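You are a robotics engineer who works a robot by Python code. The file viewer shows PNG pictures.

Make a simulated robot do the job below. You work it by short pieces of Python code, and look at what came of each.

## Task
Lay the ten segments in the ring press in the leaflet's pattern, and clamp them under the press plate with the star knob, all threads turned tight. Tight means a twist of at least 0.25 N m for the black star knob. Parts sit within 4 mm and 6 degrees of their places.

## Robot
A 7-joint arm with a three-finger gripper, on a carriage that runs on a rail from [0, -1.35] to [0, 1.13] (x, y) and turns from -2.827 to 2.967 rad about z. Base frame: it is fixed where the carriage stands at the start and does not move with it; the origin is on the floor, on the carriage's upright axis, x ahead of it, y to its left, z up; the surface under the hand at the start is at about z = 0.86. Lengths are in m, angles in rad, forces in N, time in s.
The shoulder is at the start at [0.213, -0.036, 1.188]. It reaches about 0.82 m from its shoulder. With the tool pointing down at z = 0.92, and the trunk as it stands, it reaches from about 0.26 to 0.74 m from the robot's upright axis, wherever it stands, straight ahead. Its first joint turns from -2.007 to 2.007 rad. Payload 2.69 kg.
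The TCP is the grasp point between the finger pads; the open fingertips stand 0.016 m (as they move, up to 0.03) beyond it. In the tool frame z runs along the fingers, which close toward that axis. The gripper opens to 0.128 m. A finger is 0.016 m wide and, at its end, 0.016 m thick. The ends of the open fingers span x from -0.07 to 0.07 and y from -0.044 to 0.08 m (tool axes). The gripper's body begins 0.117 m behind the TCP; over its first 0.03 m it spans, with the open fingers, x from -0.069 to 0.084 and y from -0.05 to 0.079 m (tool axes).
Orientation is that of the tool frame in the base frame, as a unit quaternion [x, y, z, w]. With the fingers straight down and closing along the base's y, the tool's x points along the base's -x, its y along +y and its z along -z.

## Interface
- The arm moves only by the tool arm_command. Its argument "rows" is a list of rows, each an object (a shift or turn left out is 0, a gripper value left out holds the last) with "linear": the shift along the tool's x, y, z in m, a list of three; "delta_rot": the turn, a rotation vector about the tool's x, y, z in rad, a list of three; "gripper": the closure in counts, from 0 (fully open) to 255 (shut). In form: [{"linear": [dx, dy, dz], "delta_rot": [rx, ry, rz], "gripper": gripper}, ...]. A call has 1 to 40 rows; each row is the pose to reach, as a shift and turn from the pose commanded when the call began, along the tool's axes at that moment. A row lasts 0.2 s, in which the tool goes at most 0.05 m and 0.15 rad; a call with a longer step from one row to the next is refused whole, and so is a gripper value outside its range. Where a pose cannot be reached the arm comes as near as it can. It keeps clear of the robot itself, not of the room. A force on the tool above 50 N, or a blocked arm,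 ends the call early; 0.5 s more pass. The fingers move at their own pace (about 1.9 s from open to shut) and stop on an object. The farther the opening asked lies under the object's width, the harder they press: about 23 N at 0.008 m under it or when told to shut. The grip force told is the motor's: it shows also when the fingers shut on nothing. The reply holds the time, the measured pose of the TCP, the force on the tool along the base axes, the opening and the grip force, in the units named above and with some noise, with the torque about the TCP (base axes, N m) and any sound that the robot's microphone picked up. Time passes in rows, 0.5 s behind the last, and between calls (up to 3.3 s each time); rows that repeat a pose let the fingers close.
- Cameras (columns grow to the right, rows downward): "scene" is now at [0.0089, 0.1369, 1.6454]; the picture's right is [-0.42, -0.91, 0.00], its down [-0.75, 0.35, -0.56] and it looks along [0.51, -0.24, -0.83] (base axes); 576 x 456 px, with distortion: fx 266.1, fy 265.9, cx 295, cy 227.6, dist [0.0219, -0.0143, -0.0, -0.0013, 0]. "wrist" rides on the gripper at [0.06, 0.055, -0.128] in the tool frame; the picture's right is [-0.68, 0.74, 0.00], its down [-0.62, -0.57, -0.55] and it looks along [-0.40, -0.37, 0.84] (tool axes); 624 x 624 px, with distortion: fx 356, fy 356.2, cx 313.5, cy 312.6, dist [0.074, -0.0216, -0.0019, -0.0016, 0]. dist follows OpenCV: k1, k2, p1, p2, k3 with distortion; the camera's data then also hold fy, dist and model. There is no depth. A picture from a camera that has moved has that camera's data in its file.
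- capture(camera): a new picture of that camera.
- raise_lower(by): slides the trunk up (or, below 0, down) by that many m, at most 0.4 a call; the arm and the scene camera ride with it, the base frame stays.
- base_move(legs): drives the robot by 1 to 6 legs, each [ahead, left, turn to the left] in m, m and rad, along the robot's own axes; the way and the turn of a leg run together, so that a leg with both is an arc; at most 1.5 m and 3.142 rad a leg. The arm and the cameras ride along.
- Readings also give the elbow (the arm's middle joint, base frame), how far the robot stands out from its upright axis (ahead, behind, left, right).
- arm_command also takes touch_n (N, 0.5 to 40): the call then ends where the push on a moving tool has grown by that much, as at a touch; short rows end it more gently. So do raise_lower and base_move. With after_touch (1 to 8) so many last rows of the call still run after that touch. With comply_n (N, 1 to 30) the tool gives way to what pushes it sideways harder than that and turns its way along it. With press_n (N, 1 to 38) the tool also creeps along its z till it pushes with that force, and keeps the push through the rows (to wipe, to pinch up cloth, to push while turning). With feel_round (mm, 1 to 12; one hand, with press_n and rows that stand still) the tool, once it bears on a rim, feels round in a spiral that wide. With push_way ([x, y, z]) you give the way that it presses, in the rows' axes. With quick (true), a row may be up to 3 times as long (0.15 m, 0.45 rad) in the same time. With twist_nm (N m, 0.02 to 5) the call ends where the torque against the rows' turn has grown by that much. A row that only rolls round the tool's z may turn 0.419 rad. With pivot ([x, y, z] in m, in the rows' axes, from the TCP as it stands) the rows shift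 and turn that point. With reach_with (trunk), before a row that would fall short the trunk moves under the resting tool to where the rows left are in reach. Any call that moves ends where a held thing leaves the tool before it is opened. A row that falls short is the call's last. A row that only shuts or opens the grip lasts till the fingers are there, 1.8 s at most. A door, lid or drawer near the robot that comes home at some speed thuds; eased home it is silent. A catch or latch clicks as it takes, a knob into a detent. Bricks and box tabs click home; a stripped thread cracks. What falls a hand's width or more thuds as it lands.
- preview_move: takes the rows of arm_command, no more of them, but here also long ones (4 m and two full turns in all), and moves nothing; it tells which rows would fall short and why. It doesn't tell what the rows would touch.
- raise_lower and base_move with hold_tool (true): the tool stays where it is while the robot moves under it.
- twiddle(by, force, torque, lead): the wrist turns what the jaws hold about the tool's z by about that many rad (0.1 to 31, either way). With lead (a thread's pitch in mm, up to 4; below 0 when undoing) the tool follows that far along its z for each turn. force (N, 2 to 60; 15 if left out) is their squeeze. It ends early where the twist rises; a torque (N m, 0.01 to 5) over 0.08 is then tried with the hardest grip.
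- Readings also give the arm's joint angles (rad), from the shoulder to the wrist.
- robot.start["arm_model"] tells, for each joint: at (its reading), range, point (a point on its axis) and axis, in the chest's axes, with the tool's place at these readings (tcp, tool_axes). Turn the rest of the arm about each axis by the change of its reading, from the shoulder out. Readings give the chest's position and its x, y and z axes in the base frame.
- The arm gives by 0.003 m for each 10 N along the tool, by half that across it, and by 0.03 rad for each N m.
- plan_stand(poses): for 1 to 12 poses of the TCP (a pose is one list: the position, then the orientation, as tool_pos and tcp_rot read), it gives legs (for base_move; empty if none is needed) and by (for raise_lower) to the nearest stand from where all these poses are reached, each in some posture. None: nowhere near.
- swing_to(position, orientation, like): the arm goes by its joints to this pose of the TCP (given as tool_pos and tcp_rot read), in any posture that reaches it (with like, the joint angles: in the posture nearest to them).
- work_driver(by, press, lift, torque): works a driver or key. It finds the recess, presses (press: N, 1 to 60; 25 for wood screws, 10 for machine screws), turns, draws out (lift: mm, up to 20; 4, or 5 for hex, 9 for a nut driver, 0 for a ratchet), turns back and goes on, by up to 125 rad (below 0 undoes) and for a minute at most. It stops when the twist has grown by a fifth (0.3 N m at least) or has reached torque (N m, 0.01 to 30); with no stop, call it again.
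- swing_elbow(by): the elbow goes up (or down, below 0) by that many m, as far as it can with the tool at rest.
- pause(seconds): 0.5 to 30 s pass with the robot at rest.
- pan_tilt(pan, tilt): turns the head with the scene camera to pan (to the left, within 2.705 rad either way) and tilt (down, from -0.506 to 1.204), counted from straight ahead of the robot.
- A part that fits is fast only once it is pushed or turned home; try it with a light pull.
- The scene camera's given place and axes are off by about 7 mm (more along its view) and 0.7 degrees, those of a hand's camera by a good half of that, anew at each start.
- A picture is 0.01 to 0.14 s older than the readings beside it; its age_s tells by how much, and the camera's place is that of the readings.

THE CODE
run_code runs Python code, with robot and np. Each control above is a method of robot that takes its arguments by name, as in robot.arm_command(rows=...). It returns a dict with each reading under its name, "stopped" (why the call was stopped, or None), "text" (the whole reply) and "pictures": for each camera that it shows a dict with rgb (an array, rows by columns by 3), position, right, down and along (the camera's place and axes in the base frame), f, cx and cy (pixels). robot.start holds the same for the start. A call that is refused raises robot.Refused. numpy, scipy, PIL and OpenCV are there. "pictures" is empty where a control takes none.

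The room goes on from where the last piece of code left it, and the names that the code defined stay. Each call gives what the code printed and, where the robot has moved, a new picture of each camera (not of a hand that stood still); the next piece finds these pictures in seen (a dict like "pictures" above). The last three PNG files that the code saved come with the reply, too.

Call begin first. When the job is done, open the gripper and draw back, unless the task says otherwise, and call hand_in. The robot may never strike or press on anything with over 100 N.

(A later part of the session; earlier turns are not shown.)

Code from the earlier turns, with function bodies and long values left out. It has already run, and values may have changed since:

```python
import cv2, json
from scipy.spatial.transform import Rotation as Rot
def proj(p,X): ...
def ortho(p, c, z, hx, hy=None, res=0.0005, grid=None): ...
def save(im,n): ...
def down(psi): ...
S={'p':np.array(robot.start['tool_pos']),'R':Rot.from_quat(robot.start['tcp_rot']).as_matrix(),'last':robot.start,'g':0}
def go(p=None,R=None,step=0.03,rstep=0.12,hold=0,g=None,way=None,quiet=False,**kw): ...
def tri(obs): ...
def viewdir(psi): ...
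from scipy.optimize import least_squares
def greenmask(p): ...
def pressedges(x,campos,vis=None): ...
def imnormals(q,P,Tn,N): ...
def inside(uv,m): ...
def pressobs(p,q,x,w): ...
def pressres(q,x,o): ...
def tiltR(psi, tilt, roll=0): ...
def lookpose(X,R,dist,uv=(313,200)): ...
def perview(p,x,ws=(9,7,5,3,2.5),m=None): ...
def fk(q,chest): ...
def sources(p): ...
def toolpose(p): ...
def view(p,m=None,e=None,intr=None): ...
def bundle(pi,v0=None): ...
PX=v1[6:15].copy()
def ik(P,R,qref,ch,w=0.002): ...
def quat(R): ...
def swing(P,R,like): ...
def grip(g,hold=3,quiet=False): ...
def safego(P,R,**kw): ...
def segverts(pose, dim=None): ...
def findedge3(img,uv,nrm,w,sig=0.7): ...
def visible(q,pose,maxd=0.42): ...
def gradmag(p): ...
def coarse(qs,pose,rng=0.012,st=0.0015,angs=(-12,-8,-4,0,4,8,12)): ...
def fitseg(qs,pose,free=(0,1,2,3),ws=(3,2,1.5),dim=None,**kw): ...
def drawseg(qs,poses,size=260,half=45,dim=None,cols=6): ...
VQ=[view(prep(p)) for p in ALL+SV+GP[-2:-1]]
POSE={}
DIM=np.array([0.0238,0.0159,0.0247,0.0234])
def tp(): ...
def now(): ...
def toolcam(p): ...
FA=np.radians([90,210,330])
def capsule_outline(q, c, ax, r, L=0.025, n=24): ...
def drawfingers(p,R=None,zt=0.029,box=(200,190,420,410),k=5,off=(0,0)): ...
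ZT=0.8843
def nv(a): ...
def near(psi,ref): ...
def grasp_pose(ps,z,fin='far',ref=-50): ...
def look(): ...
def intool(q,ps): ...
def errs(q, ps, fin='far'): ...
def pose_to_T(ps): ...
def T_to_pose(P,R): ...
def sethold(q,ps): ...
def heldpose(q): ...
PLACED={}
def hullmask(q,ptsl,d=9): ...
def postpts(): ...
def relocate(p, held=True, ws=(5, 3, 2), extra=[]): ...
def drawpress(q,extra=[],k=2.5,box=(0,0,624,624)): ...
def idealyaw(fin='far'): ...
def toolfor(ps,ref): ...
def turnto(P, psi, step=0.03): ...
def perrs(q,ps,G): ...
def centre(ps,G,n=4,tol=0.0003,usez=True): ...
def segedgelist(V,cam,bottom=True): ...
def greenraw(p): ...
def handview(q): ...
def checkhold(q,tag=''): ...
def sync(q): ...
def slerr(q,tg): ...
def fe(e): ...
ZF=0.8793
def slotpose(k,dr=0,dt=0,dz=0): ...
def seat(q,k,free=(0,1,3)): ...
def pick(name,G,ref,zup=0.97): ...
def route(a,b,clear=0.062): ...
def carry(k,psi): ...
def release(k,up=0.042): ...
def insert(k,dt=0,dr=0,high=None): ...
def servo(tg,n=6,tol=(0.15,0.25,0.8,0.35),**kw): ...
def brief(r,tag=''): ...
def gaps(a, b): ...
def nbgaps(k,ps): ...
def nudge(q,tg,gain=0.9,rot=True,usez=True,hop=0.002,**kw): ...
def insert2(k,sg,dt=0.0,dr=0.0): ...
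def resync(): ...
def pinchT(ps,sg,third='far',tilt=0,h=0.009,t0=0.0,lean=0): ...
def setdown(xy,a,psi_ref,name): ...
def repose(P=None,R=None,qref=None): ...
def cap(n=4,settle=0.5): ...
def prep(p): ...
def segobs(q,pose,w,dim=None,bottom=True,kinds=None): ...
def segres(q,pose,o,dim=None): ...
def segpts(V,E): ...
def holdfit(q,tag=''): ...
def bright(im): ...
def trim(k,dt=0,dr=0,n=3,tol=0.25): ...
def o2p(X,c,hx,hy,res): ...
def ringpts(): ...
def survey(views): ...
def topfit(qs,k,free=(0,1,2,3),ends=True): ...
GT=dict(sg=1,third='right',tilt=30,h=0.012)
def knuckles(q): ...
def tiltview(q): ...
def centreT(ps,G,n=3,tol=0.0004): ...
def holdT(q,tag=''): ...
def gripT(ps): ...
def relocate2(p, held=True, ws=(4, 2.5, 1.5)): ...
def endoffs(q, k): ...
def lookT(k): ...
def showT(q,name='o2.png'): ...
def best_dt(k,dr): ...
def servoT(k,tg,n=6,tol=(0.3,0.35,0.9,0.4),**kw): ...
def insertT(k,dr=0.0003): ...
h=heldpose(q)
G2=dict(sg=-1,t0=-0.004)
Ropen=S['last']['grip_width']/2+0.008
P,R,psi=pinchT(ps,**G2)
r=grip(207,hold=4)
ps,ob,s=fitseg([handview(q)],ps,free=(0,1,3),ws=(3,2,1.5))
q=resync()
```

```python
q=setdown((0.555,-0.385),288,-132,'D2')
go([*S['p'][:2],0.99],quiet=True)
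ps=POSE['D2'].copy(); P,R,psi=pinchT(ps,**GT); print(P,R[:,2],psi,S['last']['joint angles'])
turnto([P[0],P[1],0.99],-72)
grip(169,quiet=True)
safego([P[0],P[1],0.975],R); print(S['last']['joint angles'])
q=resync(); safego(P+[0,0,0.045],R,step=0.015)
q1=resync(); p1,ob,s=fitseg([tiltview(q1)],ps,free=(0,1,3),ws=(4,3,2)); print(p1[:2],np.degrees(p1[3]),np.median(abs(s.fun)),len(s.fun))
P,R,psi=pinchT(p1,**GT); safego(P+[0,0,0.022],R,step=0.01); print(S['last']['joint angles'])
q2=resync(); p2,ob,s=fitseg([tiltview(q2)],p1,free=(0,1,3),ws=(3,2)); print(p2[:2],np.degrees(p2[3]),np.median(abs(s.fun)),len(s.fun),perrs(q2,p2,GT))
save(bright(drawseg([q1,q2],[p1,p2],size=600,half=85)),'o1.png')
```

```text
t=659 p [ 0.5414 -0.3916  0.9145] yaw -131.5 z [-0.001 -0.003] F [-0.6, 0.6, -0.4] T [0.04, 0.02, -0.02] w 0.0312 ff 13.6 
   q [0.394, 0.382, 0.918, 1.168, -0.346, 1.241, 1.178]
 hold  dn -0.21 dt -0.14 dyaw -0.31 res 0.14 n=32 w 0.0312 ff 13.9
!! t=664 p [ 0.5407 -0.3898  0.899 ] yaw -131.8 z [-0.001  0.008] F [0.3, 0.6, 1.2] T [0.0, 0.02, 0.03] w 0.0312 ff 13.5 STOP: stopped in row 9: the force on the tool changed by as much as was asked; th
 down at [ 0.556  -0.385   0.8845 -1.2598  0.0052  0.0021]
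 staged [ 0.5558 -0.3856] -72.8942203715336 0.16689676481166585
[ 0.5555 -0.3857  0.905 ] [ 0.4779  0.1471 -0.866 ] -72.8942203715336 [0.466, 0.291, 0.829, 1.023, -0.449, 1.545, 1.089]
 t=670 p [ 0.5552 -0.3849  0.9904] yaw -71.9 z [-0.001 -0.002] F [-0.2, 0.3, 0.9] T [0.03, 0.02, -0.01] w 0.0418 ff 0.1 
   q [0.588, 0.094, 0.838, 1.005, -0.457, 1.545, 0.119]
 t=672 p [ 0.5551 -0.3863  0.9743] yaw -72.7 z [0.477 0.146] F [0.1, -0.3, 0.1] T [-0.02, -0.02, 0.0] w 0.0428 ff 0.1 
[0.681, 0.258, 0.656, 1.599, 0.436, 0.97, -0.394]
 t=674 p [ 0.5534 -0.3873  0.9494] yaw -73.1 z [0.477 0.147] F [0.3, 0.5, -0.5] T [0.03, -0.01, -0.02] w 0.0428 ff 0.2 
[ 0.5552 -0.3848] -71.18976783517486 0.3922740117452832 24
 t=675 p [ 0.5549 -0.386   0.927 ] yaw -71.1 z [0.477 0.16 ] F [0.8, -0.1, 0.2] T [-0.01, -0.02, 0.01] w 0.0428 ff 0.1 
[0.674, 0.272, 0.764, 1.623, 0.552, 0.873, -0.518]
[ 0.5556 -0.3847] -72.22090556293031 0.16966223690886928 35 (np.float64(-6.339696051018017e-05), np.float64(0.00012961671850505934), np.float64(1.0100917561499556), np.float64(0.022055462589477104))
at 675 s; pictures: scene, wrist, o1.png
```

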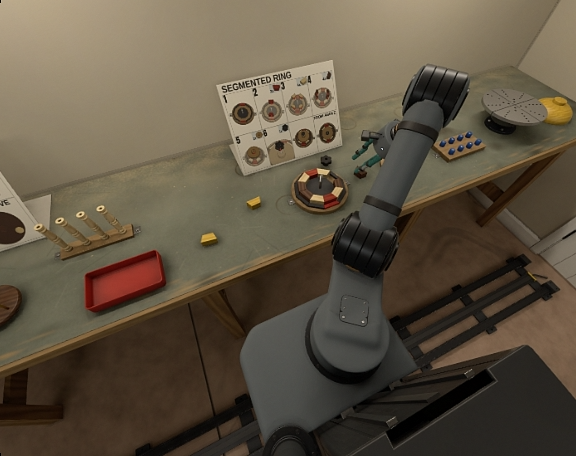

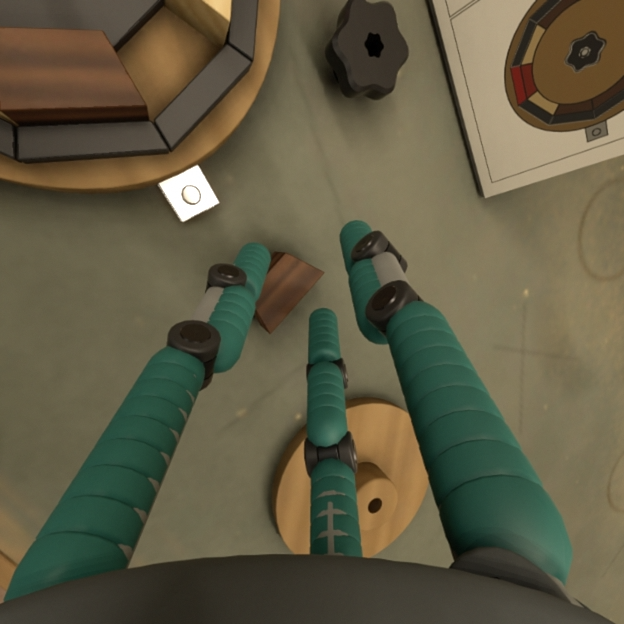

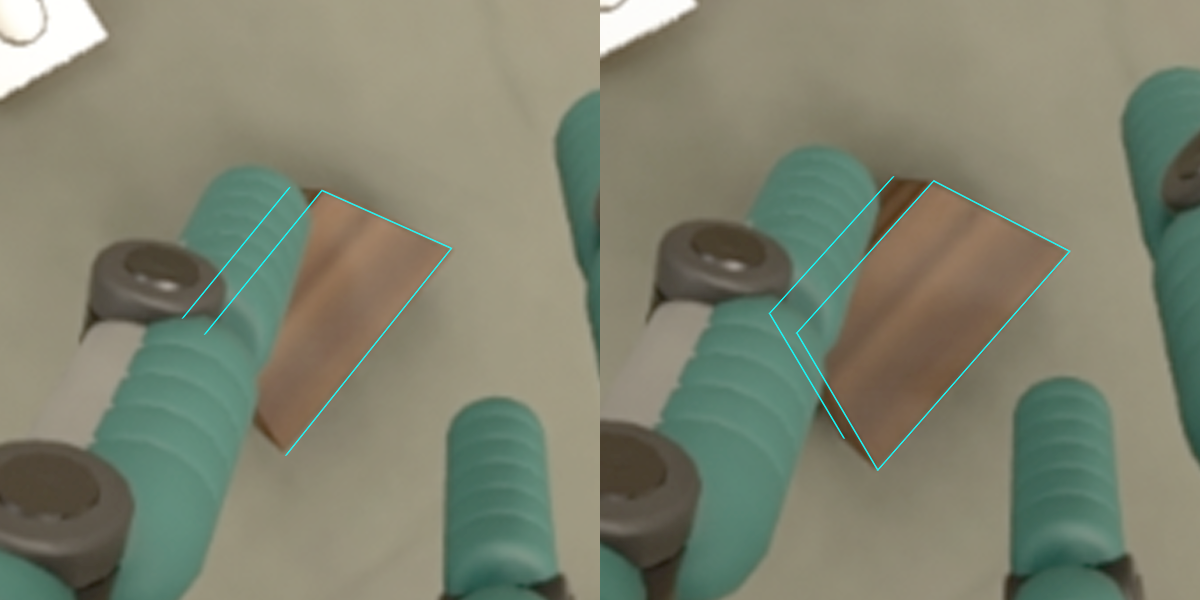

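```python
qs,pss=gripT(p2)
assert 0.028<S['last']['grip_width']<0.033 and S['last']['finger_force']>8
go(S['p']+[0,0,0.05],step=0.015,quiet=True); q=resync(); ph=holdT(q,'high'); qs.append(q); pss.append(ph); sethold(q,ph)
save(bright(drawseg(qs,pss,size=450,half=65)),'o1.png')
dr=0.0003; dt=best_dt(8,dr); print(dt,nbgaps(8,slotpose(8,dr,dt)))
P,R=toolfor(slotpose(8,dr+0.0025,dt,0.036),0); safego(P,R,step=0.02); print(S['last']['joint angles'])
q=lookT(8); holdT(q); showT(q)
```

```text
t=677 p [ 0.5552 -0.3864  0.9044] yaw -72.0 z [0.479 0.153] F [-0.8, -0.8, -0.3] T [0.03, 0.03, 0.04] w 0.0428 ff 0.1 
 centre [ 0.5555 -0.3851] -72.2 res 0.15 n=56 err n 0.21 t -0.07 yaw 0.14 z 0.79
grip 207 t=684 p [ 0.5553 -0.3864  0.9047] yaw -72.0 z [0.48  0.151] F [0.4, -0.1, -0.3] T [-0.01, 0.02, -0.01] w 0.0298 ff 13.5 
 gripped [ 0.5562 -0.3855] -72.81943753814896 0.15997043832177638 [-0.0003 -0.0006  0.7478  0.0007]
 holdT up dn 0.02 dt 0.06 dyaw -0.24 res 0.17 n=29 0.0298 13.6
 holdT high dn -0.01 dt -0.10 dyaw -0.22 res 0.14 n=29 0.0298 14.3
-0.0008727655099894848 {'lo': array([1.18, 1.01]), 'hi': array([1.15, 1.01])}
 t=690 p [ 0.5586 -0.2734  0.9605] yaw -71.2 z [0.475 0.159] F [-0.4, 0.1, 0.2] T [0.03, 0.05, 0.03] w 0.0298 ff 13.7 
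[0.489, 0.333, 0.489, 2.016, 0.735, 0.709, -0.524]
   n 3.12 t -1.67 z 36.12 yaw -0.26 tilt -0.09 0.25 res 0.13 n=66+188 {'lo': array([1.2 , 1.15]), 'hi': array([2.86, 2.6 ])} {7: (None, 0), 9: (-0.24, 1)}
 holdT  dn -0.01 dt 0.04 dyaw 0.01 res 0.10 n=28 0.0295 13.8
at 690 s; pictures: scene, wrist, o1.png, o2.png
```

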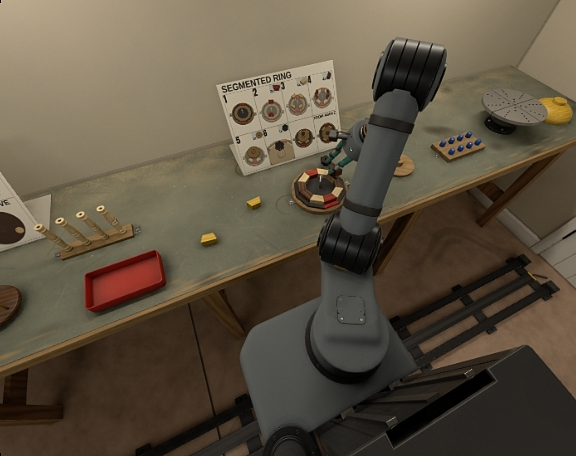

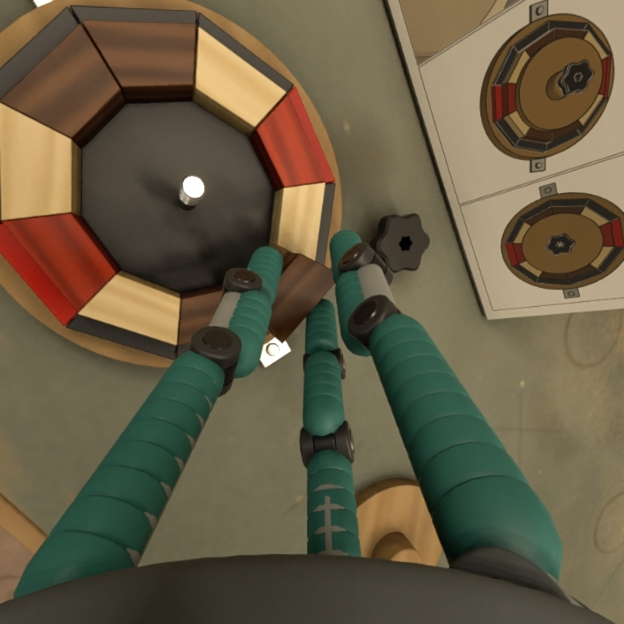

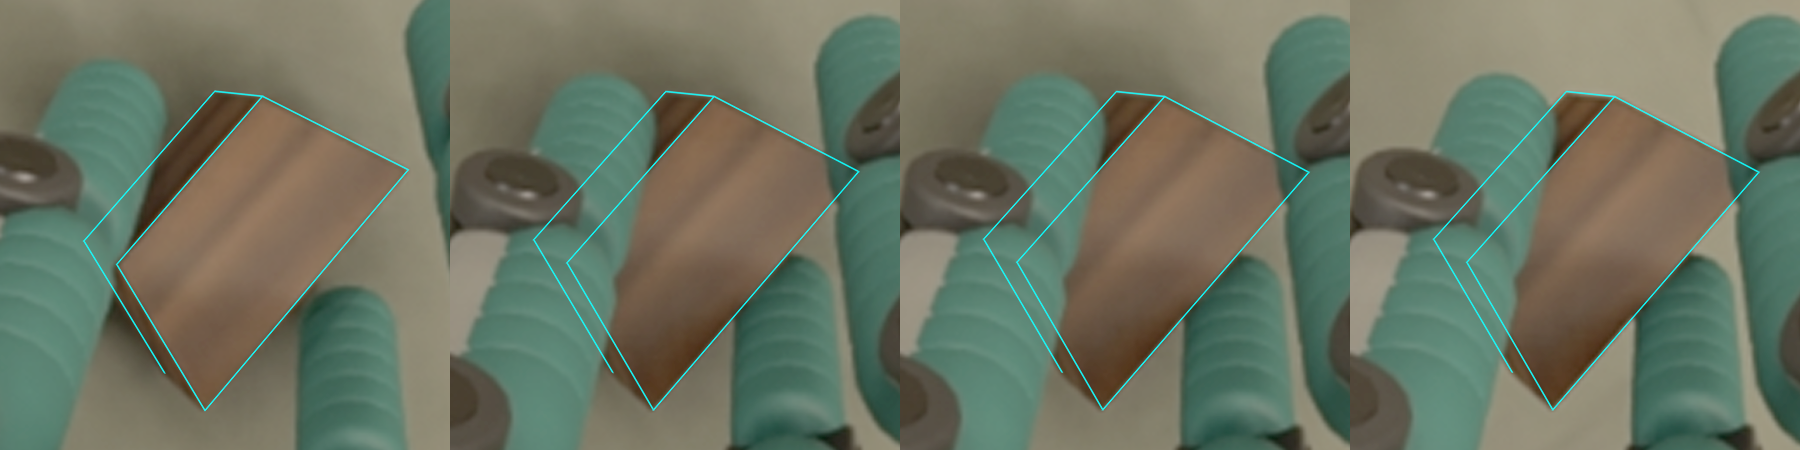

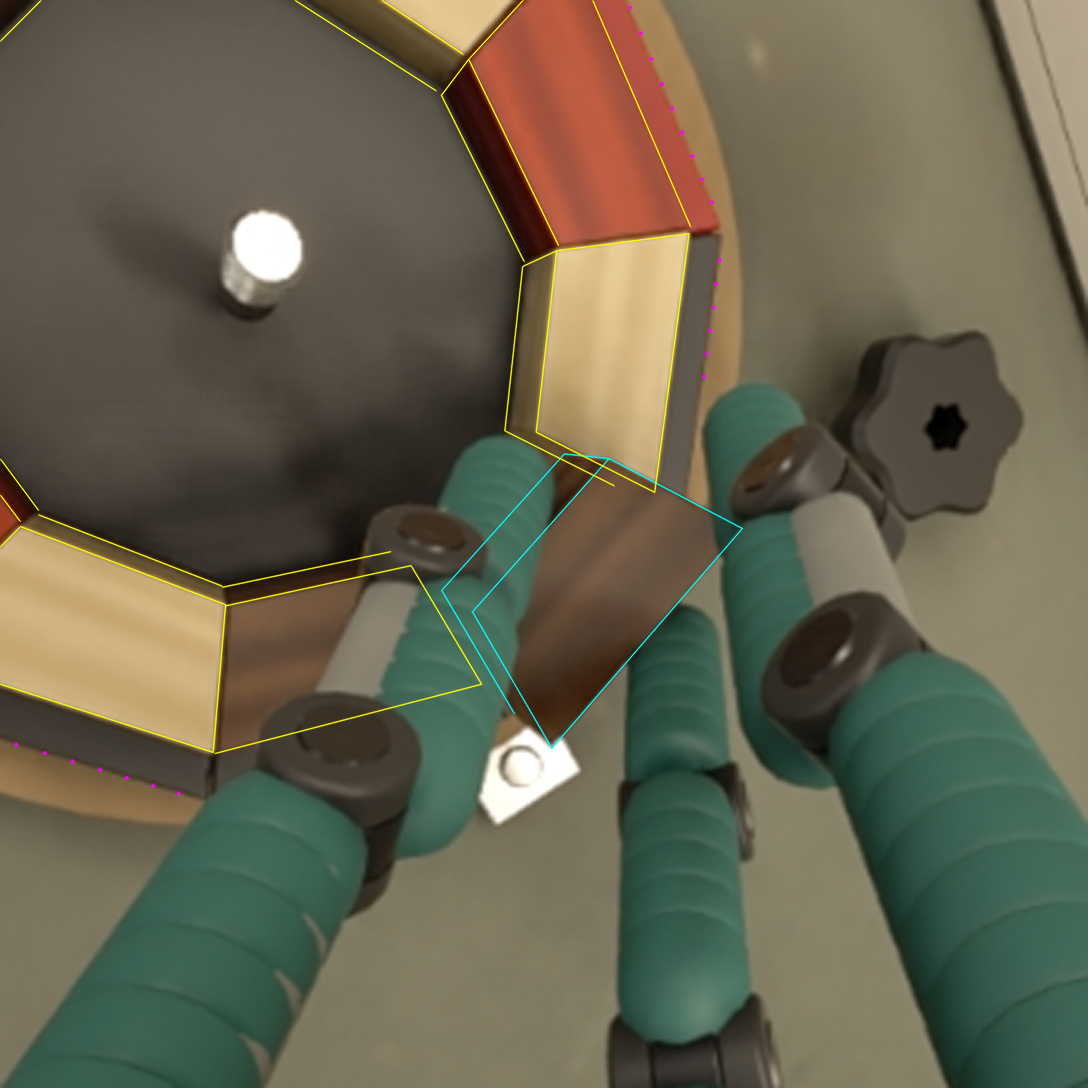

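```python
q=insertT(8,dr=0.0002)
```

```text
n 3.11 t -1.67 z 36.15 yaw -0.26 tilt -0.09 0.25 res 0.14 n=66+188 {'lo': array([1.2 , 1.15]), 'hi': array([2.85, 2.59])} {7: (None, 0), 9: (-0.24, 1)}
   n 3.25 t -1.45 z 26.49 yaw 0.19 tilt -0.11 0.27 res 0.14 n=51+187 {'lo': array([1.6 , 1.34]), 'hi': array([2.56, 2.51])} {7: (None, 0), 9: (-0.15, 1)}
   n 2.75 t -0.80 z 27.12 yaw 0.22 tilt -0.15 0.27 res 0.15 n=51+186 {'lo': array([2.07, 1.81]), 'hi': array([1.77, 1.73])} {7: (None, 0), 9: (None, 0)}
   n 2.77 t -0.64 z 9.74 yaw 0.22 tilt -0.08 0.24 res 0.16 n=41+156 {'lo': array([2.23, 1.96]), 'hi': array([1.63, 1.6 ])} {7: (None, 0), 9: (None, 0)}
   n 0.64 t -0.73 z 10.21 yaw 0.25 tilt -0.11 0.27 res 0.15 n=45+158 {'lo': array([1.5 , 1.22]), 'hi': array([1.04, 1.02])} {7: (None, 0), 9: (None, 0)}
   n 0.38 t -0.86 z 9.78 yaw -0.26 tilt -0.16 0.27 res 0.14 n=43+155 {'lo': array([1.12, 1.08]), 'hi': array([1.25, 1.  ])} {7: (None, 0), 9: (None, 0)}
 holdT  dn -0.05 dt 0.25 dyaw 0.38 res 0.10 n=28 0.0299 13.6
!! t=703 p [ 0.557  -0.2706  0.9235] yaw -71.1 z [0.472 0.161] F [0.8, -0.1, 0.9] T [-0.02, -0.03, -0.02] w 0.0299 ff 14.0 STOP: stopped in row 13: the force on the tool changed by as much as was asked; t
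   n -0.19 t -1.32 z -0.68 yaw -0.28 tilt -0.12 0.18 res 0.16 n=41+150 {'lo': array([0.51, 0.47]), 'hi': array([1.52, 1.26])} {7: (None, 0), 9: (None, 0)}
 holdT  dn -0.04 dt -0.32 dyaw 0.74 res 0.10 n=30 0.0299 13.7
[-0.38, -0.08, 0.41]
at 704 s; pictures: scene, wrist, o2.png
```

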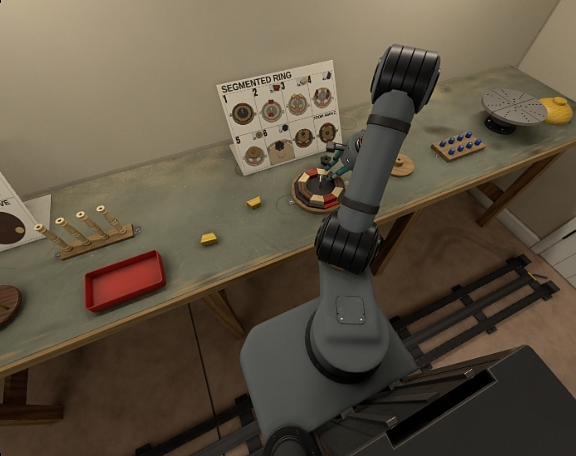

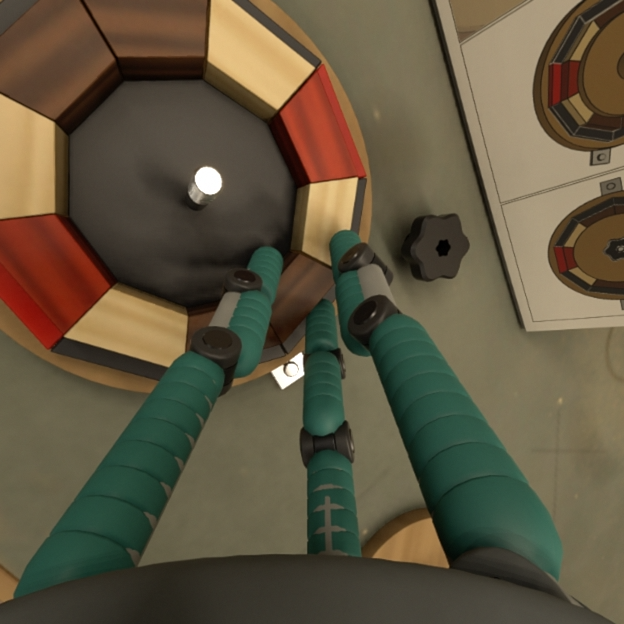

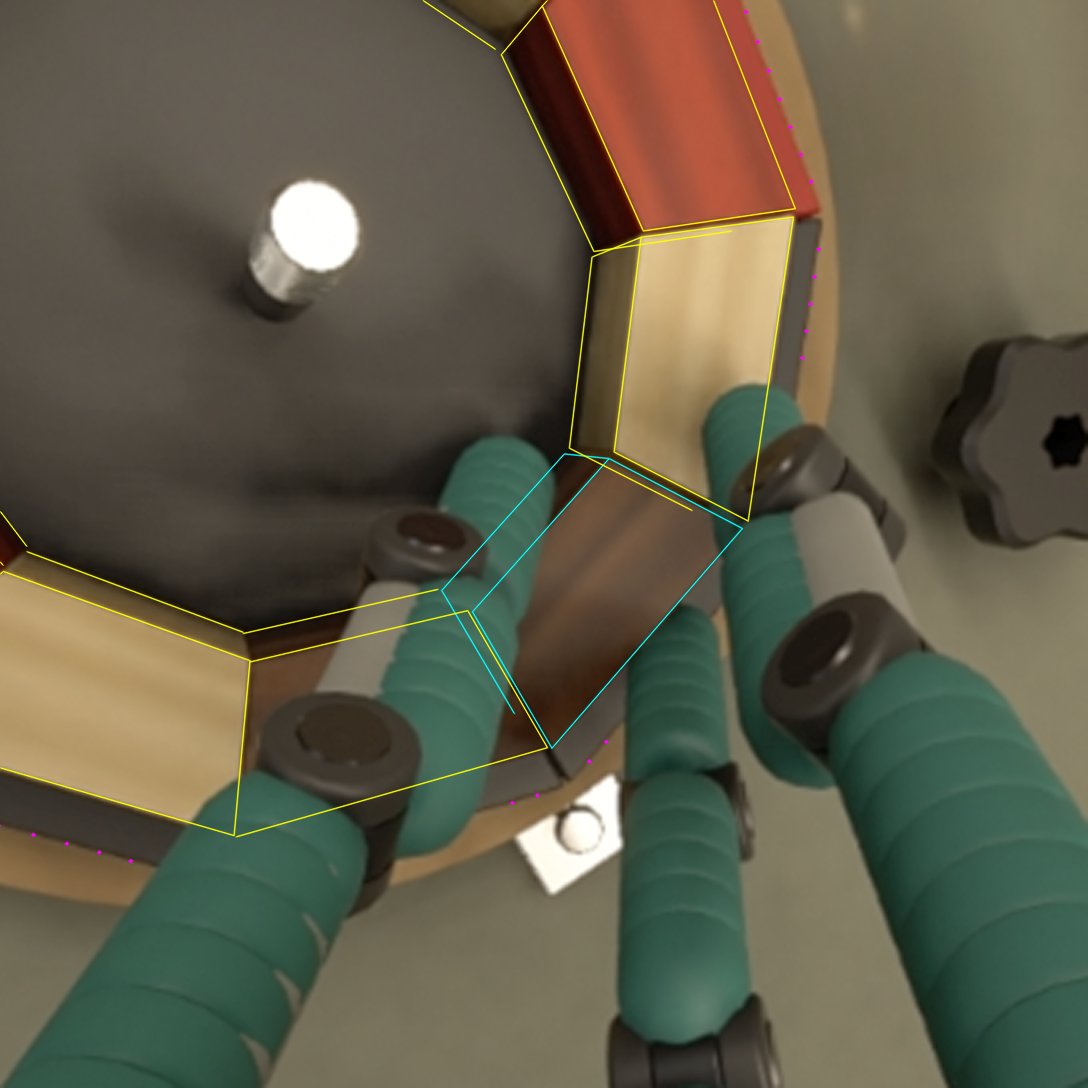

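```python
h=heldpose(q); PLACED[8]=np.r_[h[:2],ZF+DIM[3],h[3]]
grip(180,hold=2)
r=go(S['p']+[0,0,0.03],step=0.004,touch_n=4); assert not r['stopped']
safego([S['p'][0],S['p'][1]-0.01,1.0],Rot.from_rotvec(nv(np.radians(288))*np.radians(-15)).as_matrix()@S['R'])
safego([0.55,-0.24,1.02],down(-72)); S['psi']=-72
grip(0,quiet=True)
SQ=survey([(42,1.02),(-47,1.02),(-137,1.02),(-215,1.02)])
NEW={k:topfit(SQ,k) for k in sorted(PLACED)}
ims=[ortho(q,PX[:2],ZF+DIM[3]-0.0005,0.095,0.095,0.00022) for q in (SQ[0],SQ[2])]
for im in ims:
    for k in range(10):
        pts=np.array([[(PX[1]+0.095-X[1])/0.00022,(PX[0]+0.095-X[0])/0.00022] for X in segverts(slotpose(k))[:4]])
        for u in pts: cv2.circle(im,tuple(np.round(u*16).astype(int).tolist()),24,(0,255,255),-1,cv2.LINE_AA,4)
save(np.hstack(ims),'o1.png')
```

```text
grip 180 t=705 p [ 0.557  -0.2705  0.9237] yaw -71.1 z [0.472 0.161] F [0.2, 0.4, 0.9] T [-0.02, -0.05, 0.01] w 0.0377 ff 0.1 
 t=707 p [ 0.5578 -0.2708  0.9536] yaw -71.1 z [0.472 0.159] F [0.8, 0.7, -0.5] T [-0.03, -0.01, -0.01] w 0.0377 ff 0.1 
 t=708 p [ 0.5569 -0.2822  1.0001] yaw -71.2 z [0.244 0.089] F [-0.7, -0.5, 0.2] T [0.0, 0.0, -0.02] w 0.0377 ff 0.0 
 t=709 p [ 0.551 -0.241  1.02 ] yaw -72.0 z [ 0.002 -0.001] F [0.5, 0.1, -0.4] T [0.01, 0.04, 0.01] w 0.0377 ff 0.0 
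 t=715 p [ 0.5547 -0.2111  1.0195] yaw 42.2 z [ 0.003 -0.001] F [0.1, -0.3, -0.3] T [0.02, 0.03, -0.01] w 0.1277 ff 0.1 
   q [0.531, -0.182, 0.457, 1.583, -0.363, 1.295, -1.447]
   [ 0.4 -0.1  0.2 -0.   0.1 -0.2] 0.11 89
 t=719 p [ 0.5404 -0.2262  1.019 ] yaw -47.1 z [0.002 0.005] F [0.1, 0.5, -0.7] T [-0.01, -0.02, 0.0] w 0.1277 ff 0.1 
   q [0.358, 0.119, 0.429, 1.632, -0.347, 1.271, -0.01]
   [-0.1 -0.1  0.2  0.   0.   0.2] 0.07 80
 t=722 p [ 0.5237 -0.2107  1.0186] yaw -137.1 z [-0.007 -0.003] F [-1.3, 0.4, 0.6] T [-0.02, 0.02, 0.04] w 0.1277 ff 0.1 
   q [0.11, 0.445, 0.401, 1.679, -0.353, 1.251, 1.496]
   [ 0.7  0.4  0.5 -0.   0.1 -0.3] 0.07 77
 t=726 p [ 0.5373 -0.1955  1.0198] yaw 145.1 z [0.005 0.003] F [-0.3, 0.6, -0.5] T [0.0, -0.01, -0.04] w 0.1277 ff 0.0 
   q [-0.094, 0.677, 0.459, 1.581, -0.356, 1.293, 2.805]
   [-0.1 -0.5  0.6  0.   0.1  0.3] 0.06 81
 slot 0 n -0.20 t -0.07 z 0.58 yaw -0.03 res 0.44 n=126
 slot 1 n -0.31 t 0.05 z -0.35 yaw 0.07 res 0.15 n=151
 slot 2 n 0.39 t -0.43 z -0.43 yaw 0.12 res 0.35 n=171
 slot 3 n -0.14 t 0.83 z -0.68 yaw 0.41 res 0.12 n=128
 slot 4 n -0.32 t 0.20 z -0.31 yaw 0.29 res 0.17 n=151
 slot 5 n -0.30 t 0.04 z -0.44 yaw 0.24 res 0.26 n=147
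 slot 6 n 0.26 t -0.20 z -0.36 yaw -0.03 res 0.20 n=146
 slot 7 n 0.10 t -1.22 z -0.74 yaw 0.16 res 0.15 n=149
 slot 8 n -0.27 t -0.29 z -0.66 yaw -359.88 res 0.28 n=150
 slot 9 n -0.34 t -0.59 z -0.29 yaw -0.19 res 0.15 n=163
at 726 s; pictures: scene, wrist, o1.png
```

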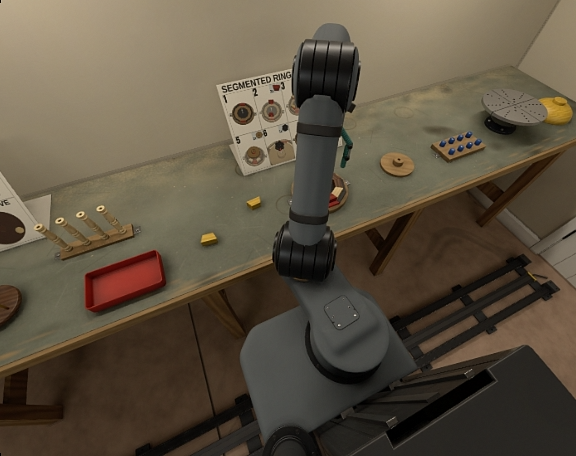

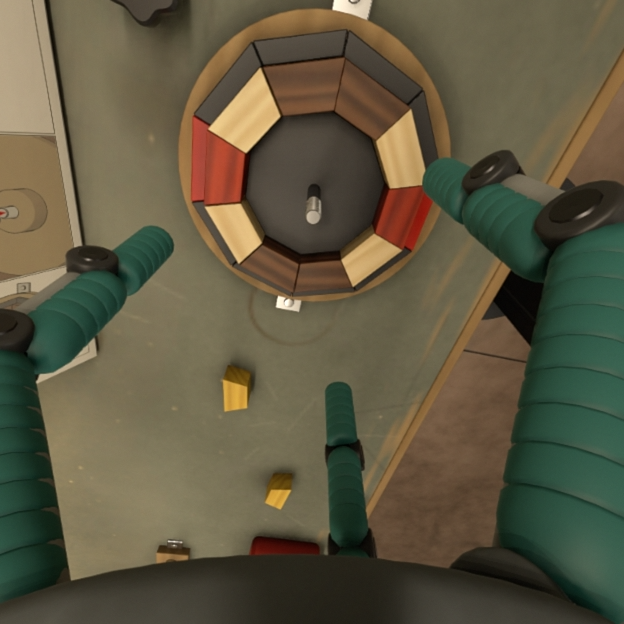

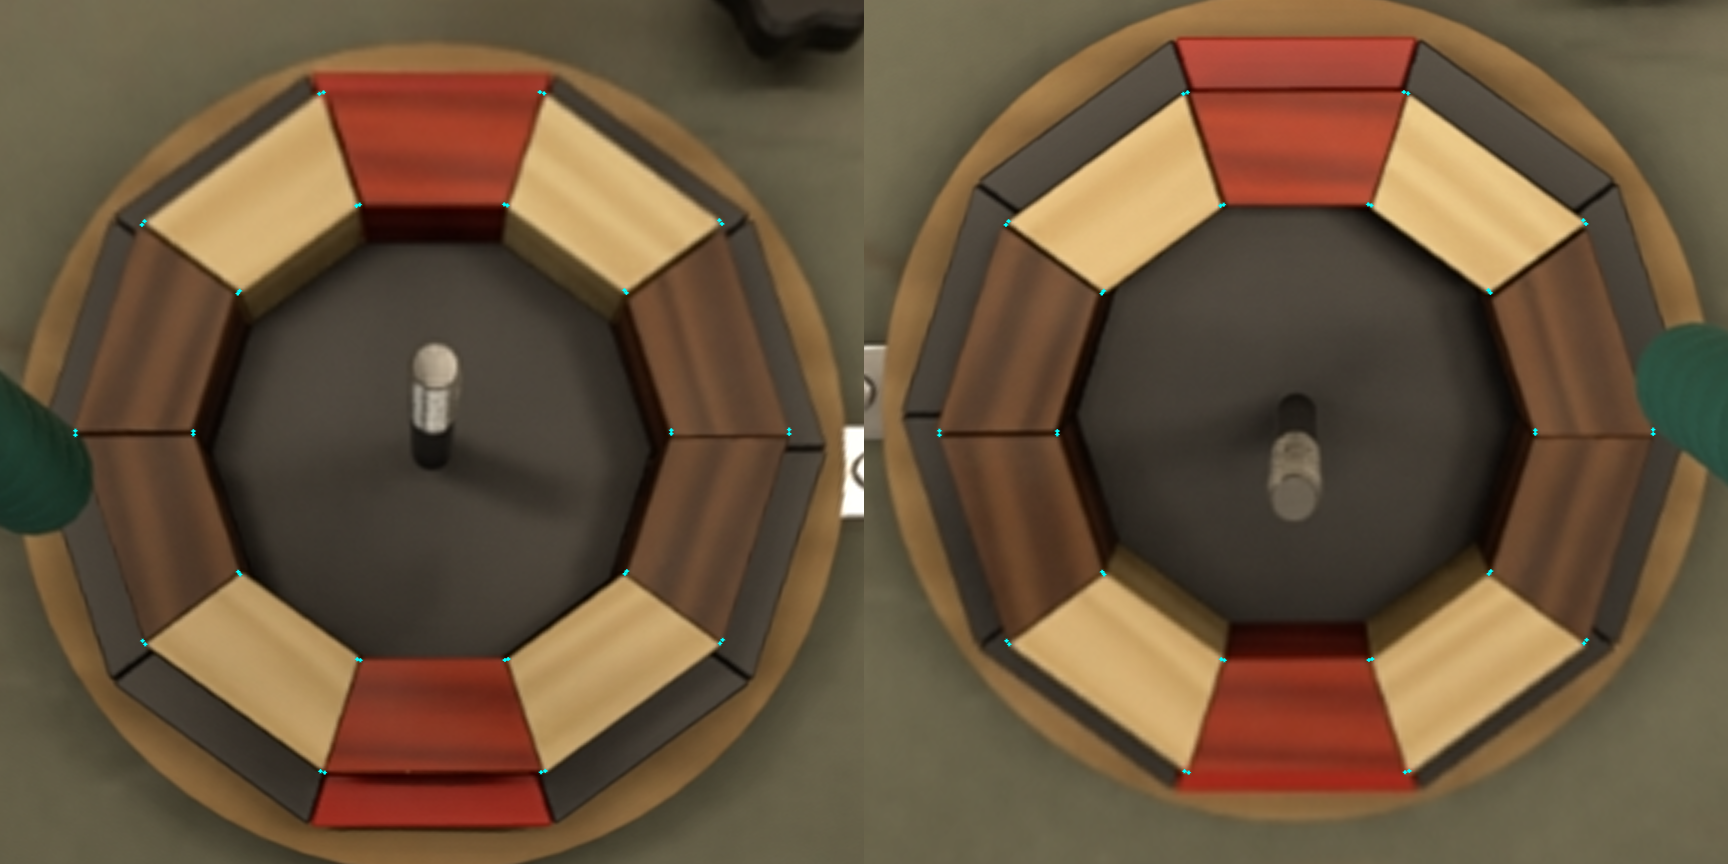

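```python
for k in NEW: 
    if k!=0: PLACED[k]=NEW[k].copy(); PLACED[k][2]=ZF+DIM[3]
turnto([0.52,-0.22,1.03],-100)
r=robot.base_move(legs=[[0,-0.25,0]]); S['last']=r; brief(r); print(r['joint angles'],r['chest position'])
q=resync(); repose([0.53,-0.50,1.03],down(-100)); q=resync()
PQ=[]
for psi in(-137,-47,42):
    c=np.array([0.54,-0.54])+0.02*viewdir(psi); turnto([*c,1.0],psi); PQ.append(resync())
save(np.hstack([cv2.resize(q['rgb'][40:340,160:460],None,fx=2,fy=2,interpolation=cv2.INTER_CUBIC) for q in PQ]),'o1.png')
```

```text
t=730 p [ 0.5184 -0.2189  1.0295] yaw -100.1 z [-0.004 -0.001] F [0.2, -0.5, 0.0] T [0.01, 0.0, -0.03] w 0.1277 ff 0.0 
   q [0.206, 0.34, 0.37, 1.686, -0.361, 1.283, 0.843]
 t=732 p [ 0.5198 -0.4696  1.029 ] yaw -100.3 z [-0.006  0.001] F [-0.2, 0.7, 0.0] T [0.03, 0.03, -0.01] w 0.1277 ff 0.1 
[0.208, 0.342, 0.37, 1.686, -0.361, 1.283, 0.845] [0.0009, -0.2488, 1.1328]
repose [ 0.4864  0.0069  0.4235  1.5995 -0.37    1.3191  0.8821] err 0.0000 dev 0.002 zmin 1.030
 t=734 p [ 0.5307 -0.5001  1.0314] yaw -100.3 z [-0.007 -0.001] F [-0.4, -0.4, -0.3] T [-0.04, 0.01, -0.01] w 0.1277 ff 0.0 
[0.457, 0.047, 0.433, 1.587, -0.377, 1.332, 0.873] [0.0003, -0.2489, 1.1338]
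 t=736 p [ 0.5205 -0.5401  0.9987] yaw -136.8 z [0.005 0.004] F [0.2, -0.3, -0.3] T [0.02, -0.03, -0.01] w 0.1277 ff 0.2 
   q [0.421, 0.206, 0.508, 1.595, -0.33, 1.218, 1.424]
 t=740 p [ 0.5389 -0.5603  1.0001] yaw -47.2 z [-0.     0.004] F [-0.2, 0.4, -0.5] T [0.02, -0.01, -0.03] w 0.1277 ff 0.1 
   q [0.625, -0.063, 0.592, 1.436, -0.365, 1.314, -0.11]
 t=744 p [ 0.561  -0.5407  1.0018] yaw 42.2 z [ 0.002 -0.006] F [0.6, -0.7, -1.0] T [0.02, -0.02, 0.01] w 0.1277 ff 0.1 
   q [0.735, -0.283, 0.632, 1.358, -0.386, 1.353, -1.567]
at 744 s; pictures: scene, wrist, o1.png
```

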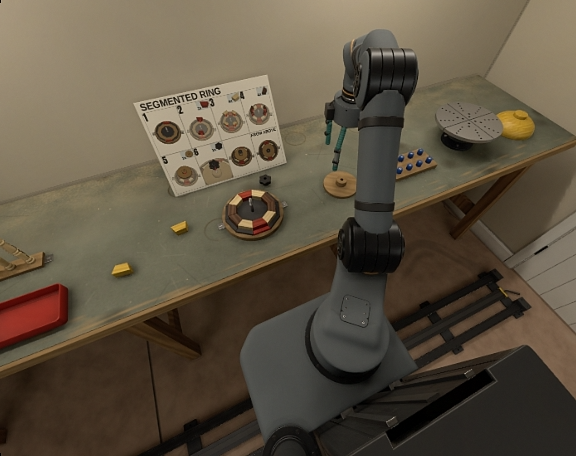

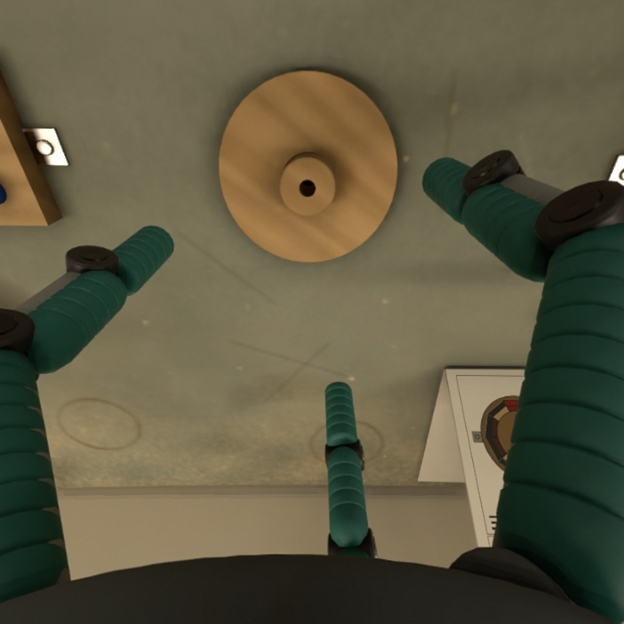

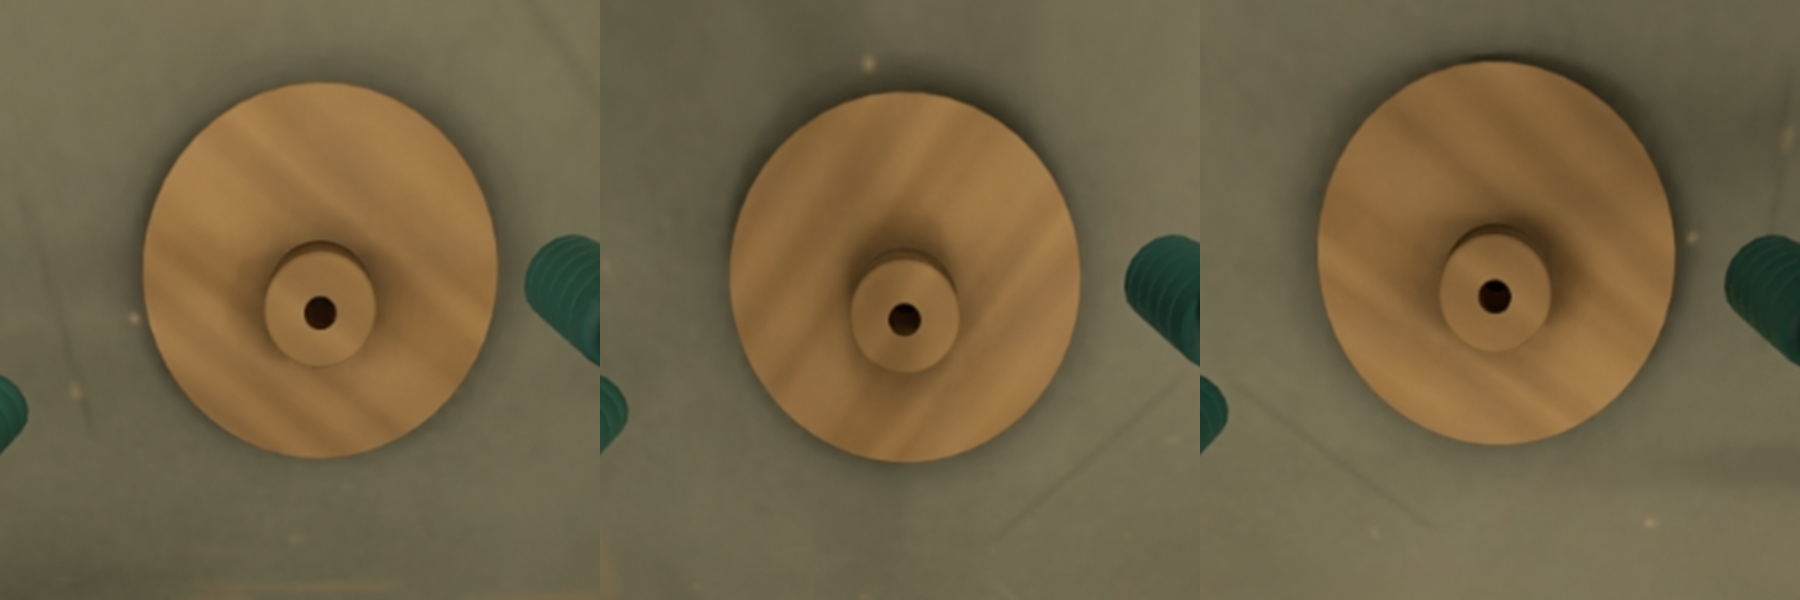

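```python
AN=np.linspace(0,2*np.pi,72,endpoint=False); CU=np.stack([np.cos(AN),np.sin(AN),0*AN],1); CT=np.stack([-np.sin(AN),np.cos(AN),0*AN],1)
def circobs(q,c,r,w,mask=None,gth=3,M=None):
    U,T=(CU,CT) if M is None else (CU@M.T,CT@M.T)
    uv,n=imnormals(q,c+r*U,T,U); d,g=findedge3(q['fl'],uv,n,w); ok=(g>gth)&inside(uv,q['gm'] if mask is None else mask)
    return uv+d[:,None]*n,n,ok,g
def circres(q,c,r,o,M=None):
    uv,n,ok,g=o; U=CU if M is None else CU@M.T
    return (((proj(q,c+r*U)-uv)*n).sum(1)*np.clip(g/8,0.3,1))[ok]
def fitcirc(qs,c,r,ws=(5,3,2,1.5),free=(0,1,2,3),**kw):
    v=np.r_[c,r].astype(float); fr=list(free)
    for w in ws:
        ob=[circobs(q,v[:3],v[3],w,**kw) for q in qs]
        def f(x):
            u=v.copy(); u[fr]=x; return np.concatenate([circres(q,u[:3],u[3],o) for q,o in zip(qs,ob)]+[(x-v[fr])*10])
        s=least_squares(f,v[fr],loss='soft_l1',f_scale=0.4,x_scale=1e-3); v[fr]=s.x
    return v,np.median(abs(s.fun)),len(s.fun)
def drawcirc(q,circs,size=600,half=110,ctr=None):
    c=proj(q,circs[0][:3]) if ctr is None else np.array(ctr); k=size/(2*half); M=np.array([[k,0,size/2-k*c[0]],[0,k,size/2-k*c[1]]]); im=bright(cv2.warpAffine(q['rgb'],M,(size,size),flags=cv2.INTER_CUBIC))
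    for v in circs:
        for u in proj(q,v[:3]+v[3]*CU[::2])*k+M[:,2]: cv2.circle(im,tuple(np.round(u*16).astype(int).tolist()),16,(0,255,255),-1,cv2.LINE_AA,4)
    return im
X,err=tri([(q,(160+u/2,40+v/2)) for q,(u,v) in zip(PQ,[(320,312),(305,319),(295,296)])]); print(X,err)
hole=fitcirc(PQ,X,0.0055); print('hole',hole)
hub=fitcirc(PQ,hole[0][:3],0.0185,ws=(3,2,1.5)); print('hub',hub)
rim=fitcirc(PQ,np.r_[hole[0][:2],0.872],0.066); print('rim',rim)
save(np.hstack([drawcirc(q,[rim[0],hub[0],hole[0]]) for q in PQ]),'o1.png')
post=fitcirc([VQ[i] for i in(0,2,8,10,12,13,16)],[PX[0],PX[1],0.947],0.0045,ws=(2.5,2,1.5)); print('post',post)
```

```text
[ 0.5391 -0.5444  0.8925] [[-1.0, -0.1], [-0.4, -0.4], [-1.4, 0.4]]
hole (array([ 0.5389, -0.5446,  0.8926,  0.0054]), np.float64(0.22446079144569267), 220)
hub (array([ 0.539 , -0.5446,  0.8903,  0.0185]), np.float64(0.24510942038768396), 220)
rim (array([ 0.5389, -0.5446,  0.8723,  0.0626]), np.float64(0.2530848504411169), 220)
post (array([ 0.5404, -0.21  ,  0.9476,  0.004 ]), np.float64(0.11227440953026455), 508)
at 744 s; pictures: o1.png
```

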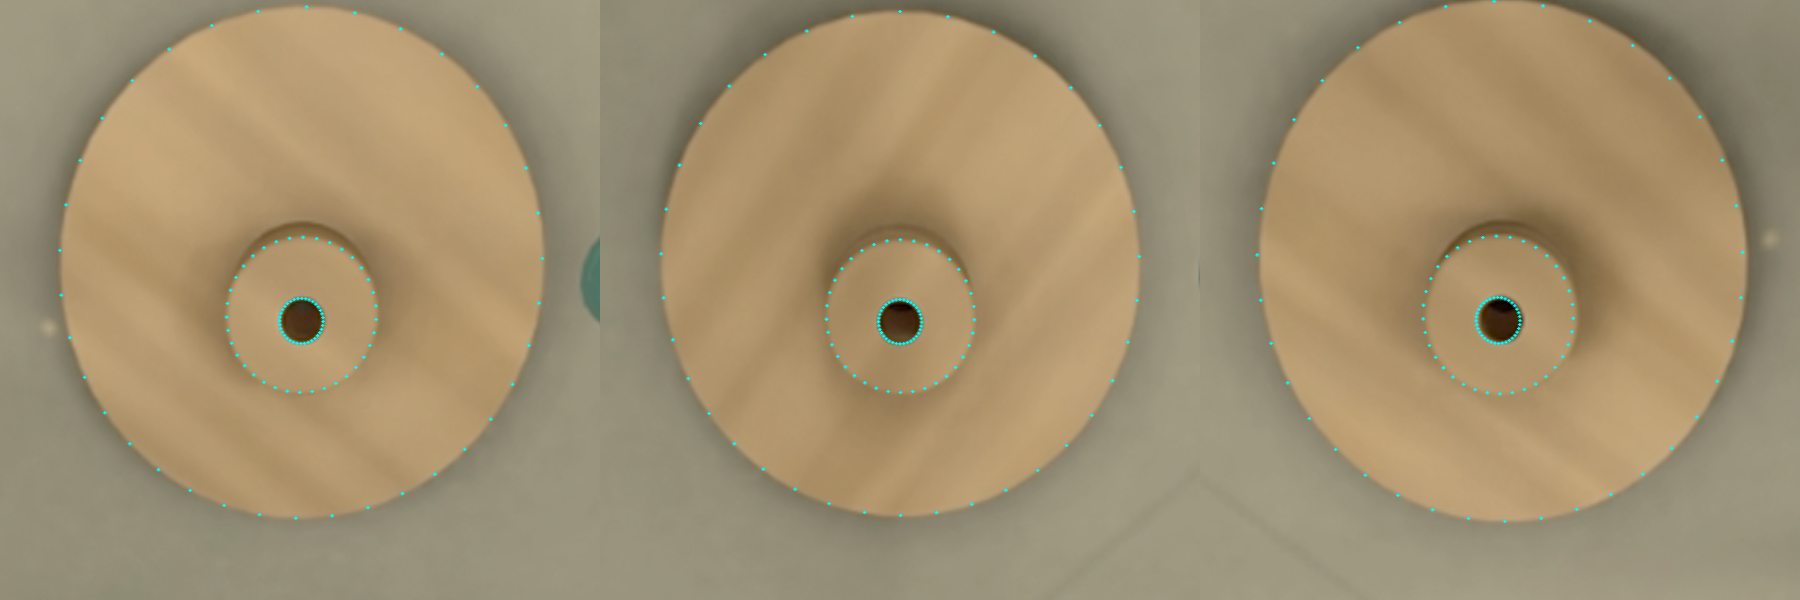

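```python
PL=np.array([0.5389,-0.5446,0.8925])
turnto([PL[0],PL[1],0.97],-20); grip(150,quiet=True)
safego([PL[0],PL[1],0.93],down(-20),quiet=True)
def platefit(q,c):
    v,res,n=fitcirc([q],c,0.0055,ws=(4,2,1.5),free=(0,1,3)); return v,res,n
q=resync(); v,res,n=platefit(q,PL); print(v,res,n)
r=go(way=[([v[0],v[1],0.926],down(-20)),([v[0],v[1],0.9055],down(-20))],step=0.003,touch_n=4); assert not r['stopped']
for i in range(4):
    q=resync(); v,res,n=platefit(q,np.r_[v[:2],PL[2]]); d=v[:2]-(q['TP']+q['TR'][:,2]*0.02)[:2]; print(v,res,n,'off',d*1e3,q['TP'][2],q['TR'][:2,2])
    if np.linalg.norm(d)<0.0005 or i==3: break
    go(S['p']+np.r_[d*0.65,0],hold=1,quiet=True)
grip(176,hold=1,quiet=True); r=grip(205,hold=4)
q=resync(); v,res,n=platefit(q,np.r_[v[:2],PL[2]]); print(v,res,n,q['TR'].T@(v[:3]-q['TP']),S['last']['mean force'])
S['hold']=(q['TR'].T@(v[:3]-q['TP']),q['TR'].T); qa=q; va=v
go(S['p']+[0,0,0.006],step=0.002); q=resync(); print(S['last']['mean force'])
c=heldpose(q)[:3]; v,res,n=platefit(q,c); print((v[:3]-c)*1e3,res,n)
save(np.hstack([drawcirc(qa,[va,np.r_[va[:2],0.8723,0.0626]],size=750,half=190),drawcirc(q,[v,np.r_[v[:3]-[0,0,0.0202],0.0626]],size=750,half=190)]),'o1.png')
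```

```text
t=746 p [ 0.5377 -0.5446  0.9705] yaw -20.0 z [0.001 0.004] F [-0.8, -0.2, 0.0] T [-0.02, 0.05, -0.01] w 0.1277 ff 0.1 
   q [0.705, -0.206, 0.607, 1.545, -0.314, 1.162, -0.464]
[ 0.5387 -0.5438  0.8925  0.0054] 0.025417104155138762 75
 t=752 p [ 0.5398 -0.5449  0.905 ] yaw -19.8 z [-0.003 -0.006] F [0.0, 0.2, -0.4] T [0.03, -0.01, 0.01] w 0.0528 ff 0.0 
[ 0.5391 -0.5438  0.8925  0.0054] 0.028609775856336672 75 off [-0.1121  0.0197] 0.9055909564905282 [-0.0032 -0.0053]
grip 205 t=755 p [ 0.5397 -0.5449  0.9053] yaw -19.8 z [-0.003 -0.006] F [0.3, 0.3, -0.6] T [0.11, 0.03, 0.02] w 0.0373 ff 23.1 
[ 0.5396 -0.5442  0.8925  0.0055] 0.03626714366183391 75 [-0.0005  0.0001  0.0134] [0.04, 0.3, 0.17]
 t=756 p [ 0.5388 -0.5444  0.911 ] yaw -19.8 z [-0.003 -0.006] F [0.3, 0.3, -1.0] T [0.0, 0.0, -0.01] w 0.0373 ff 22.8 
[0.02, 0.43, -1.49]
[0.0023 0.0017 0.    ] 0.032252864897986636 75
at 757 s; pictures: scene, wrist, o1.png
```

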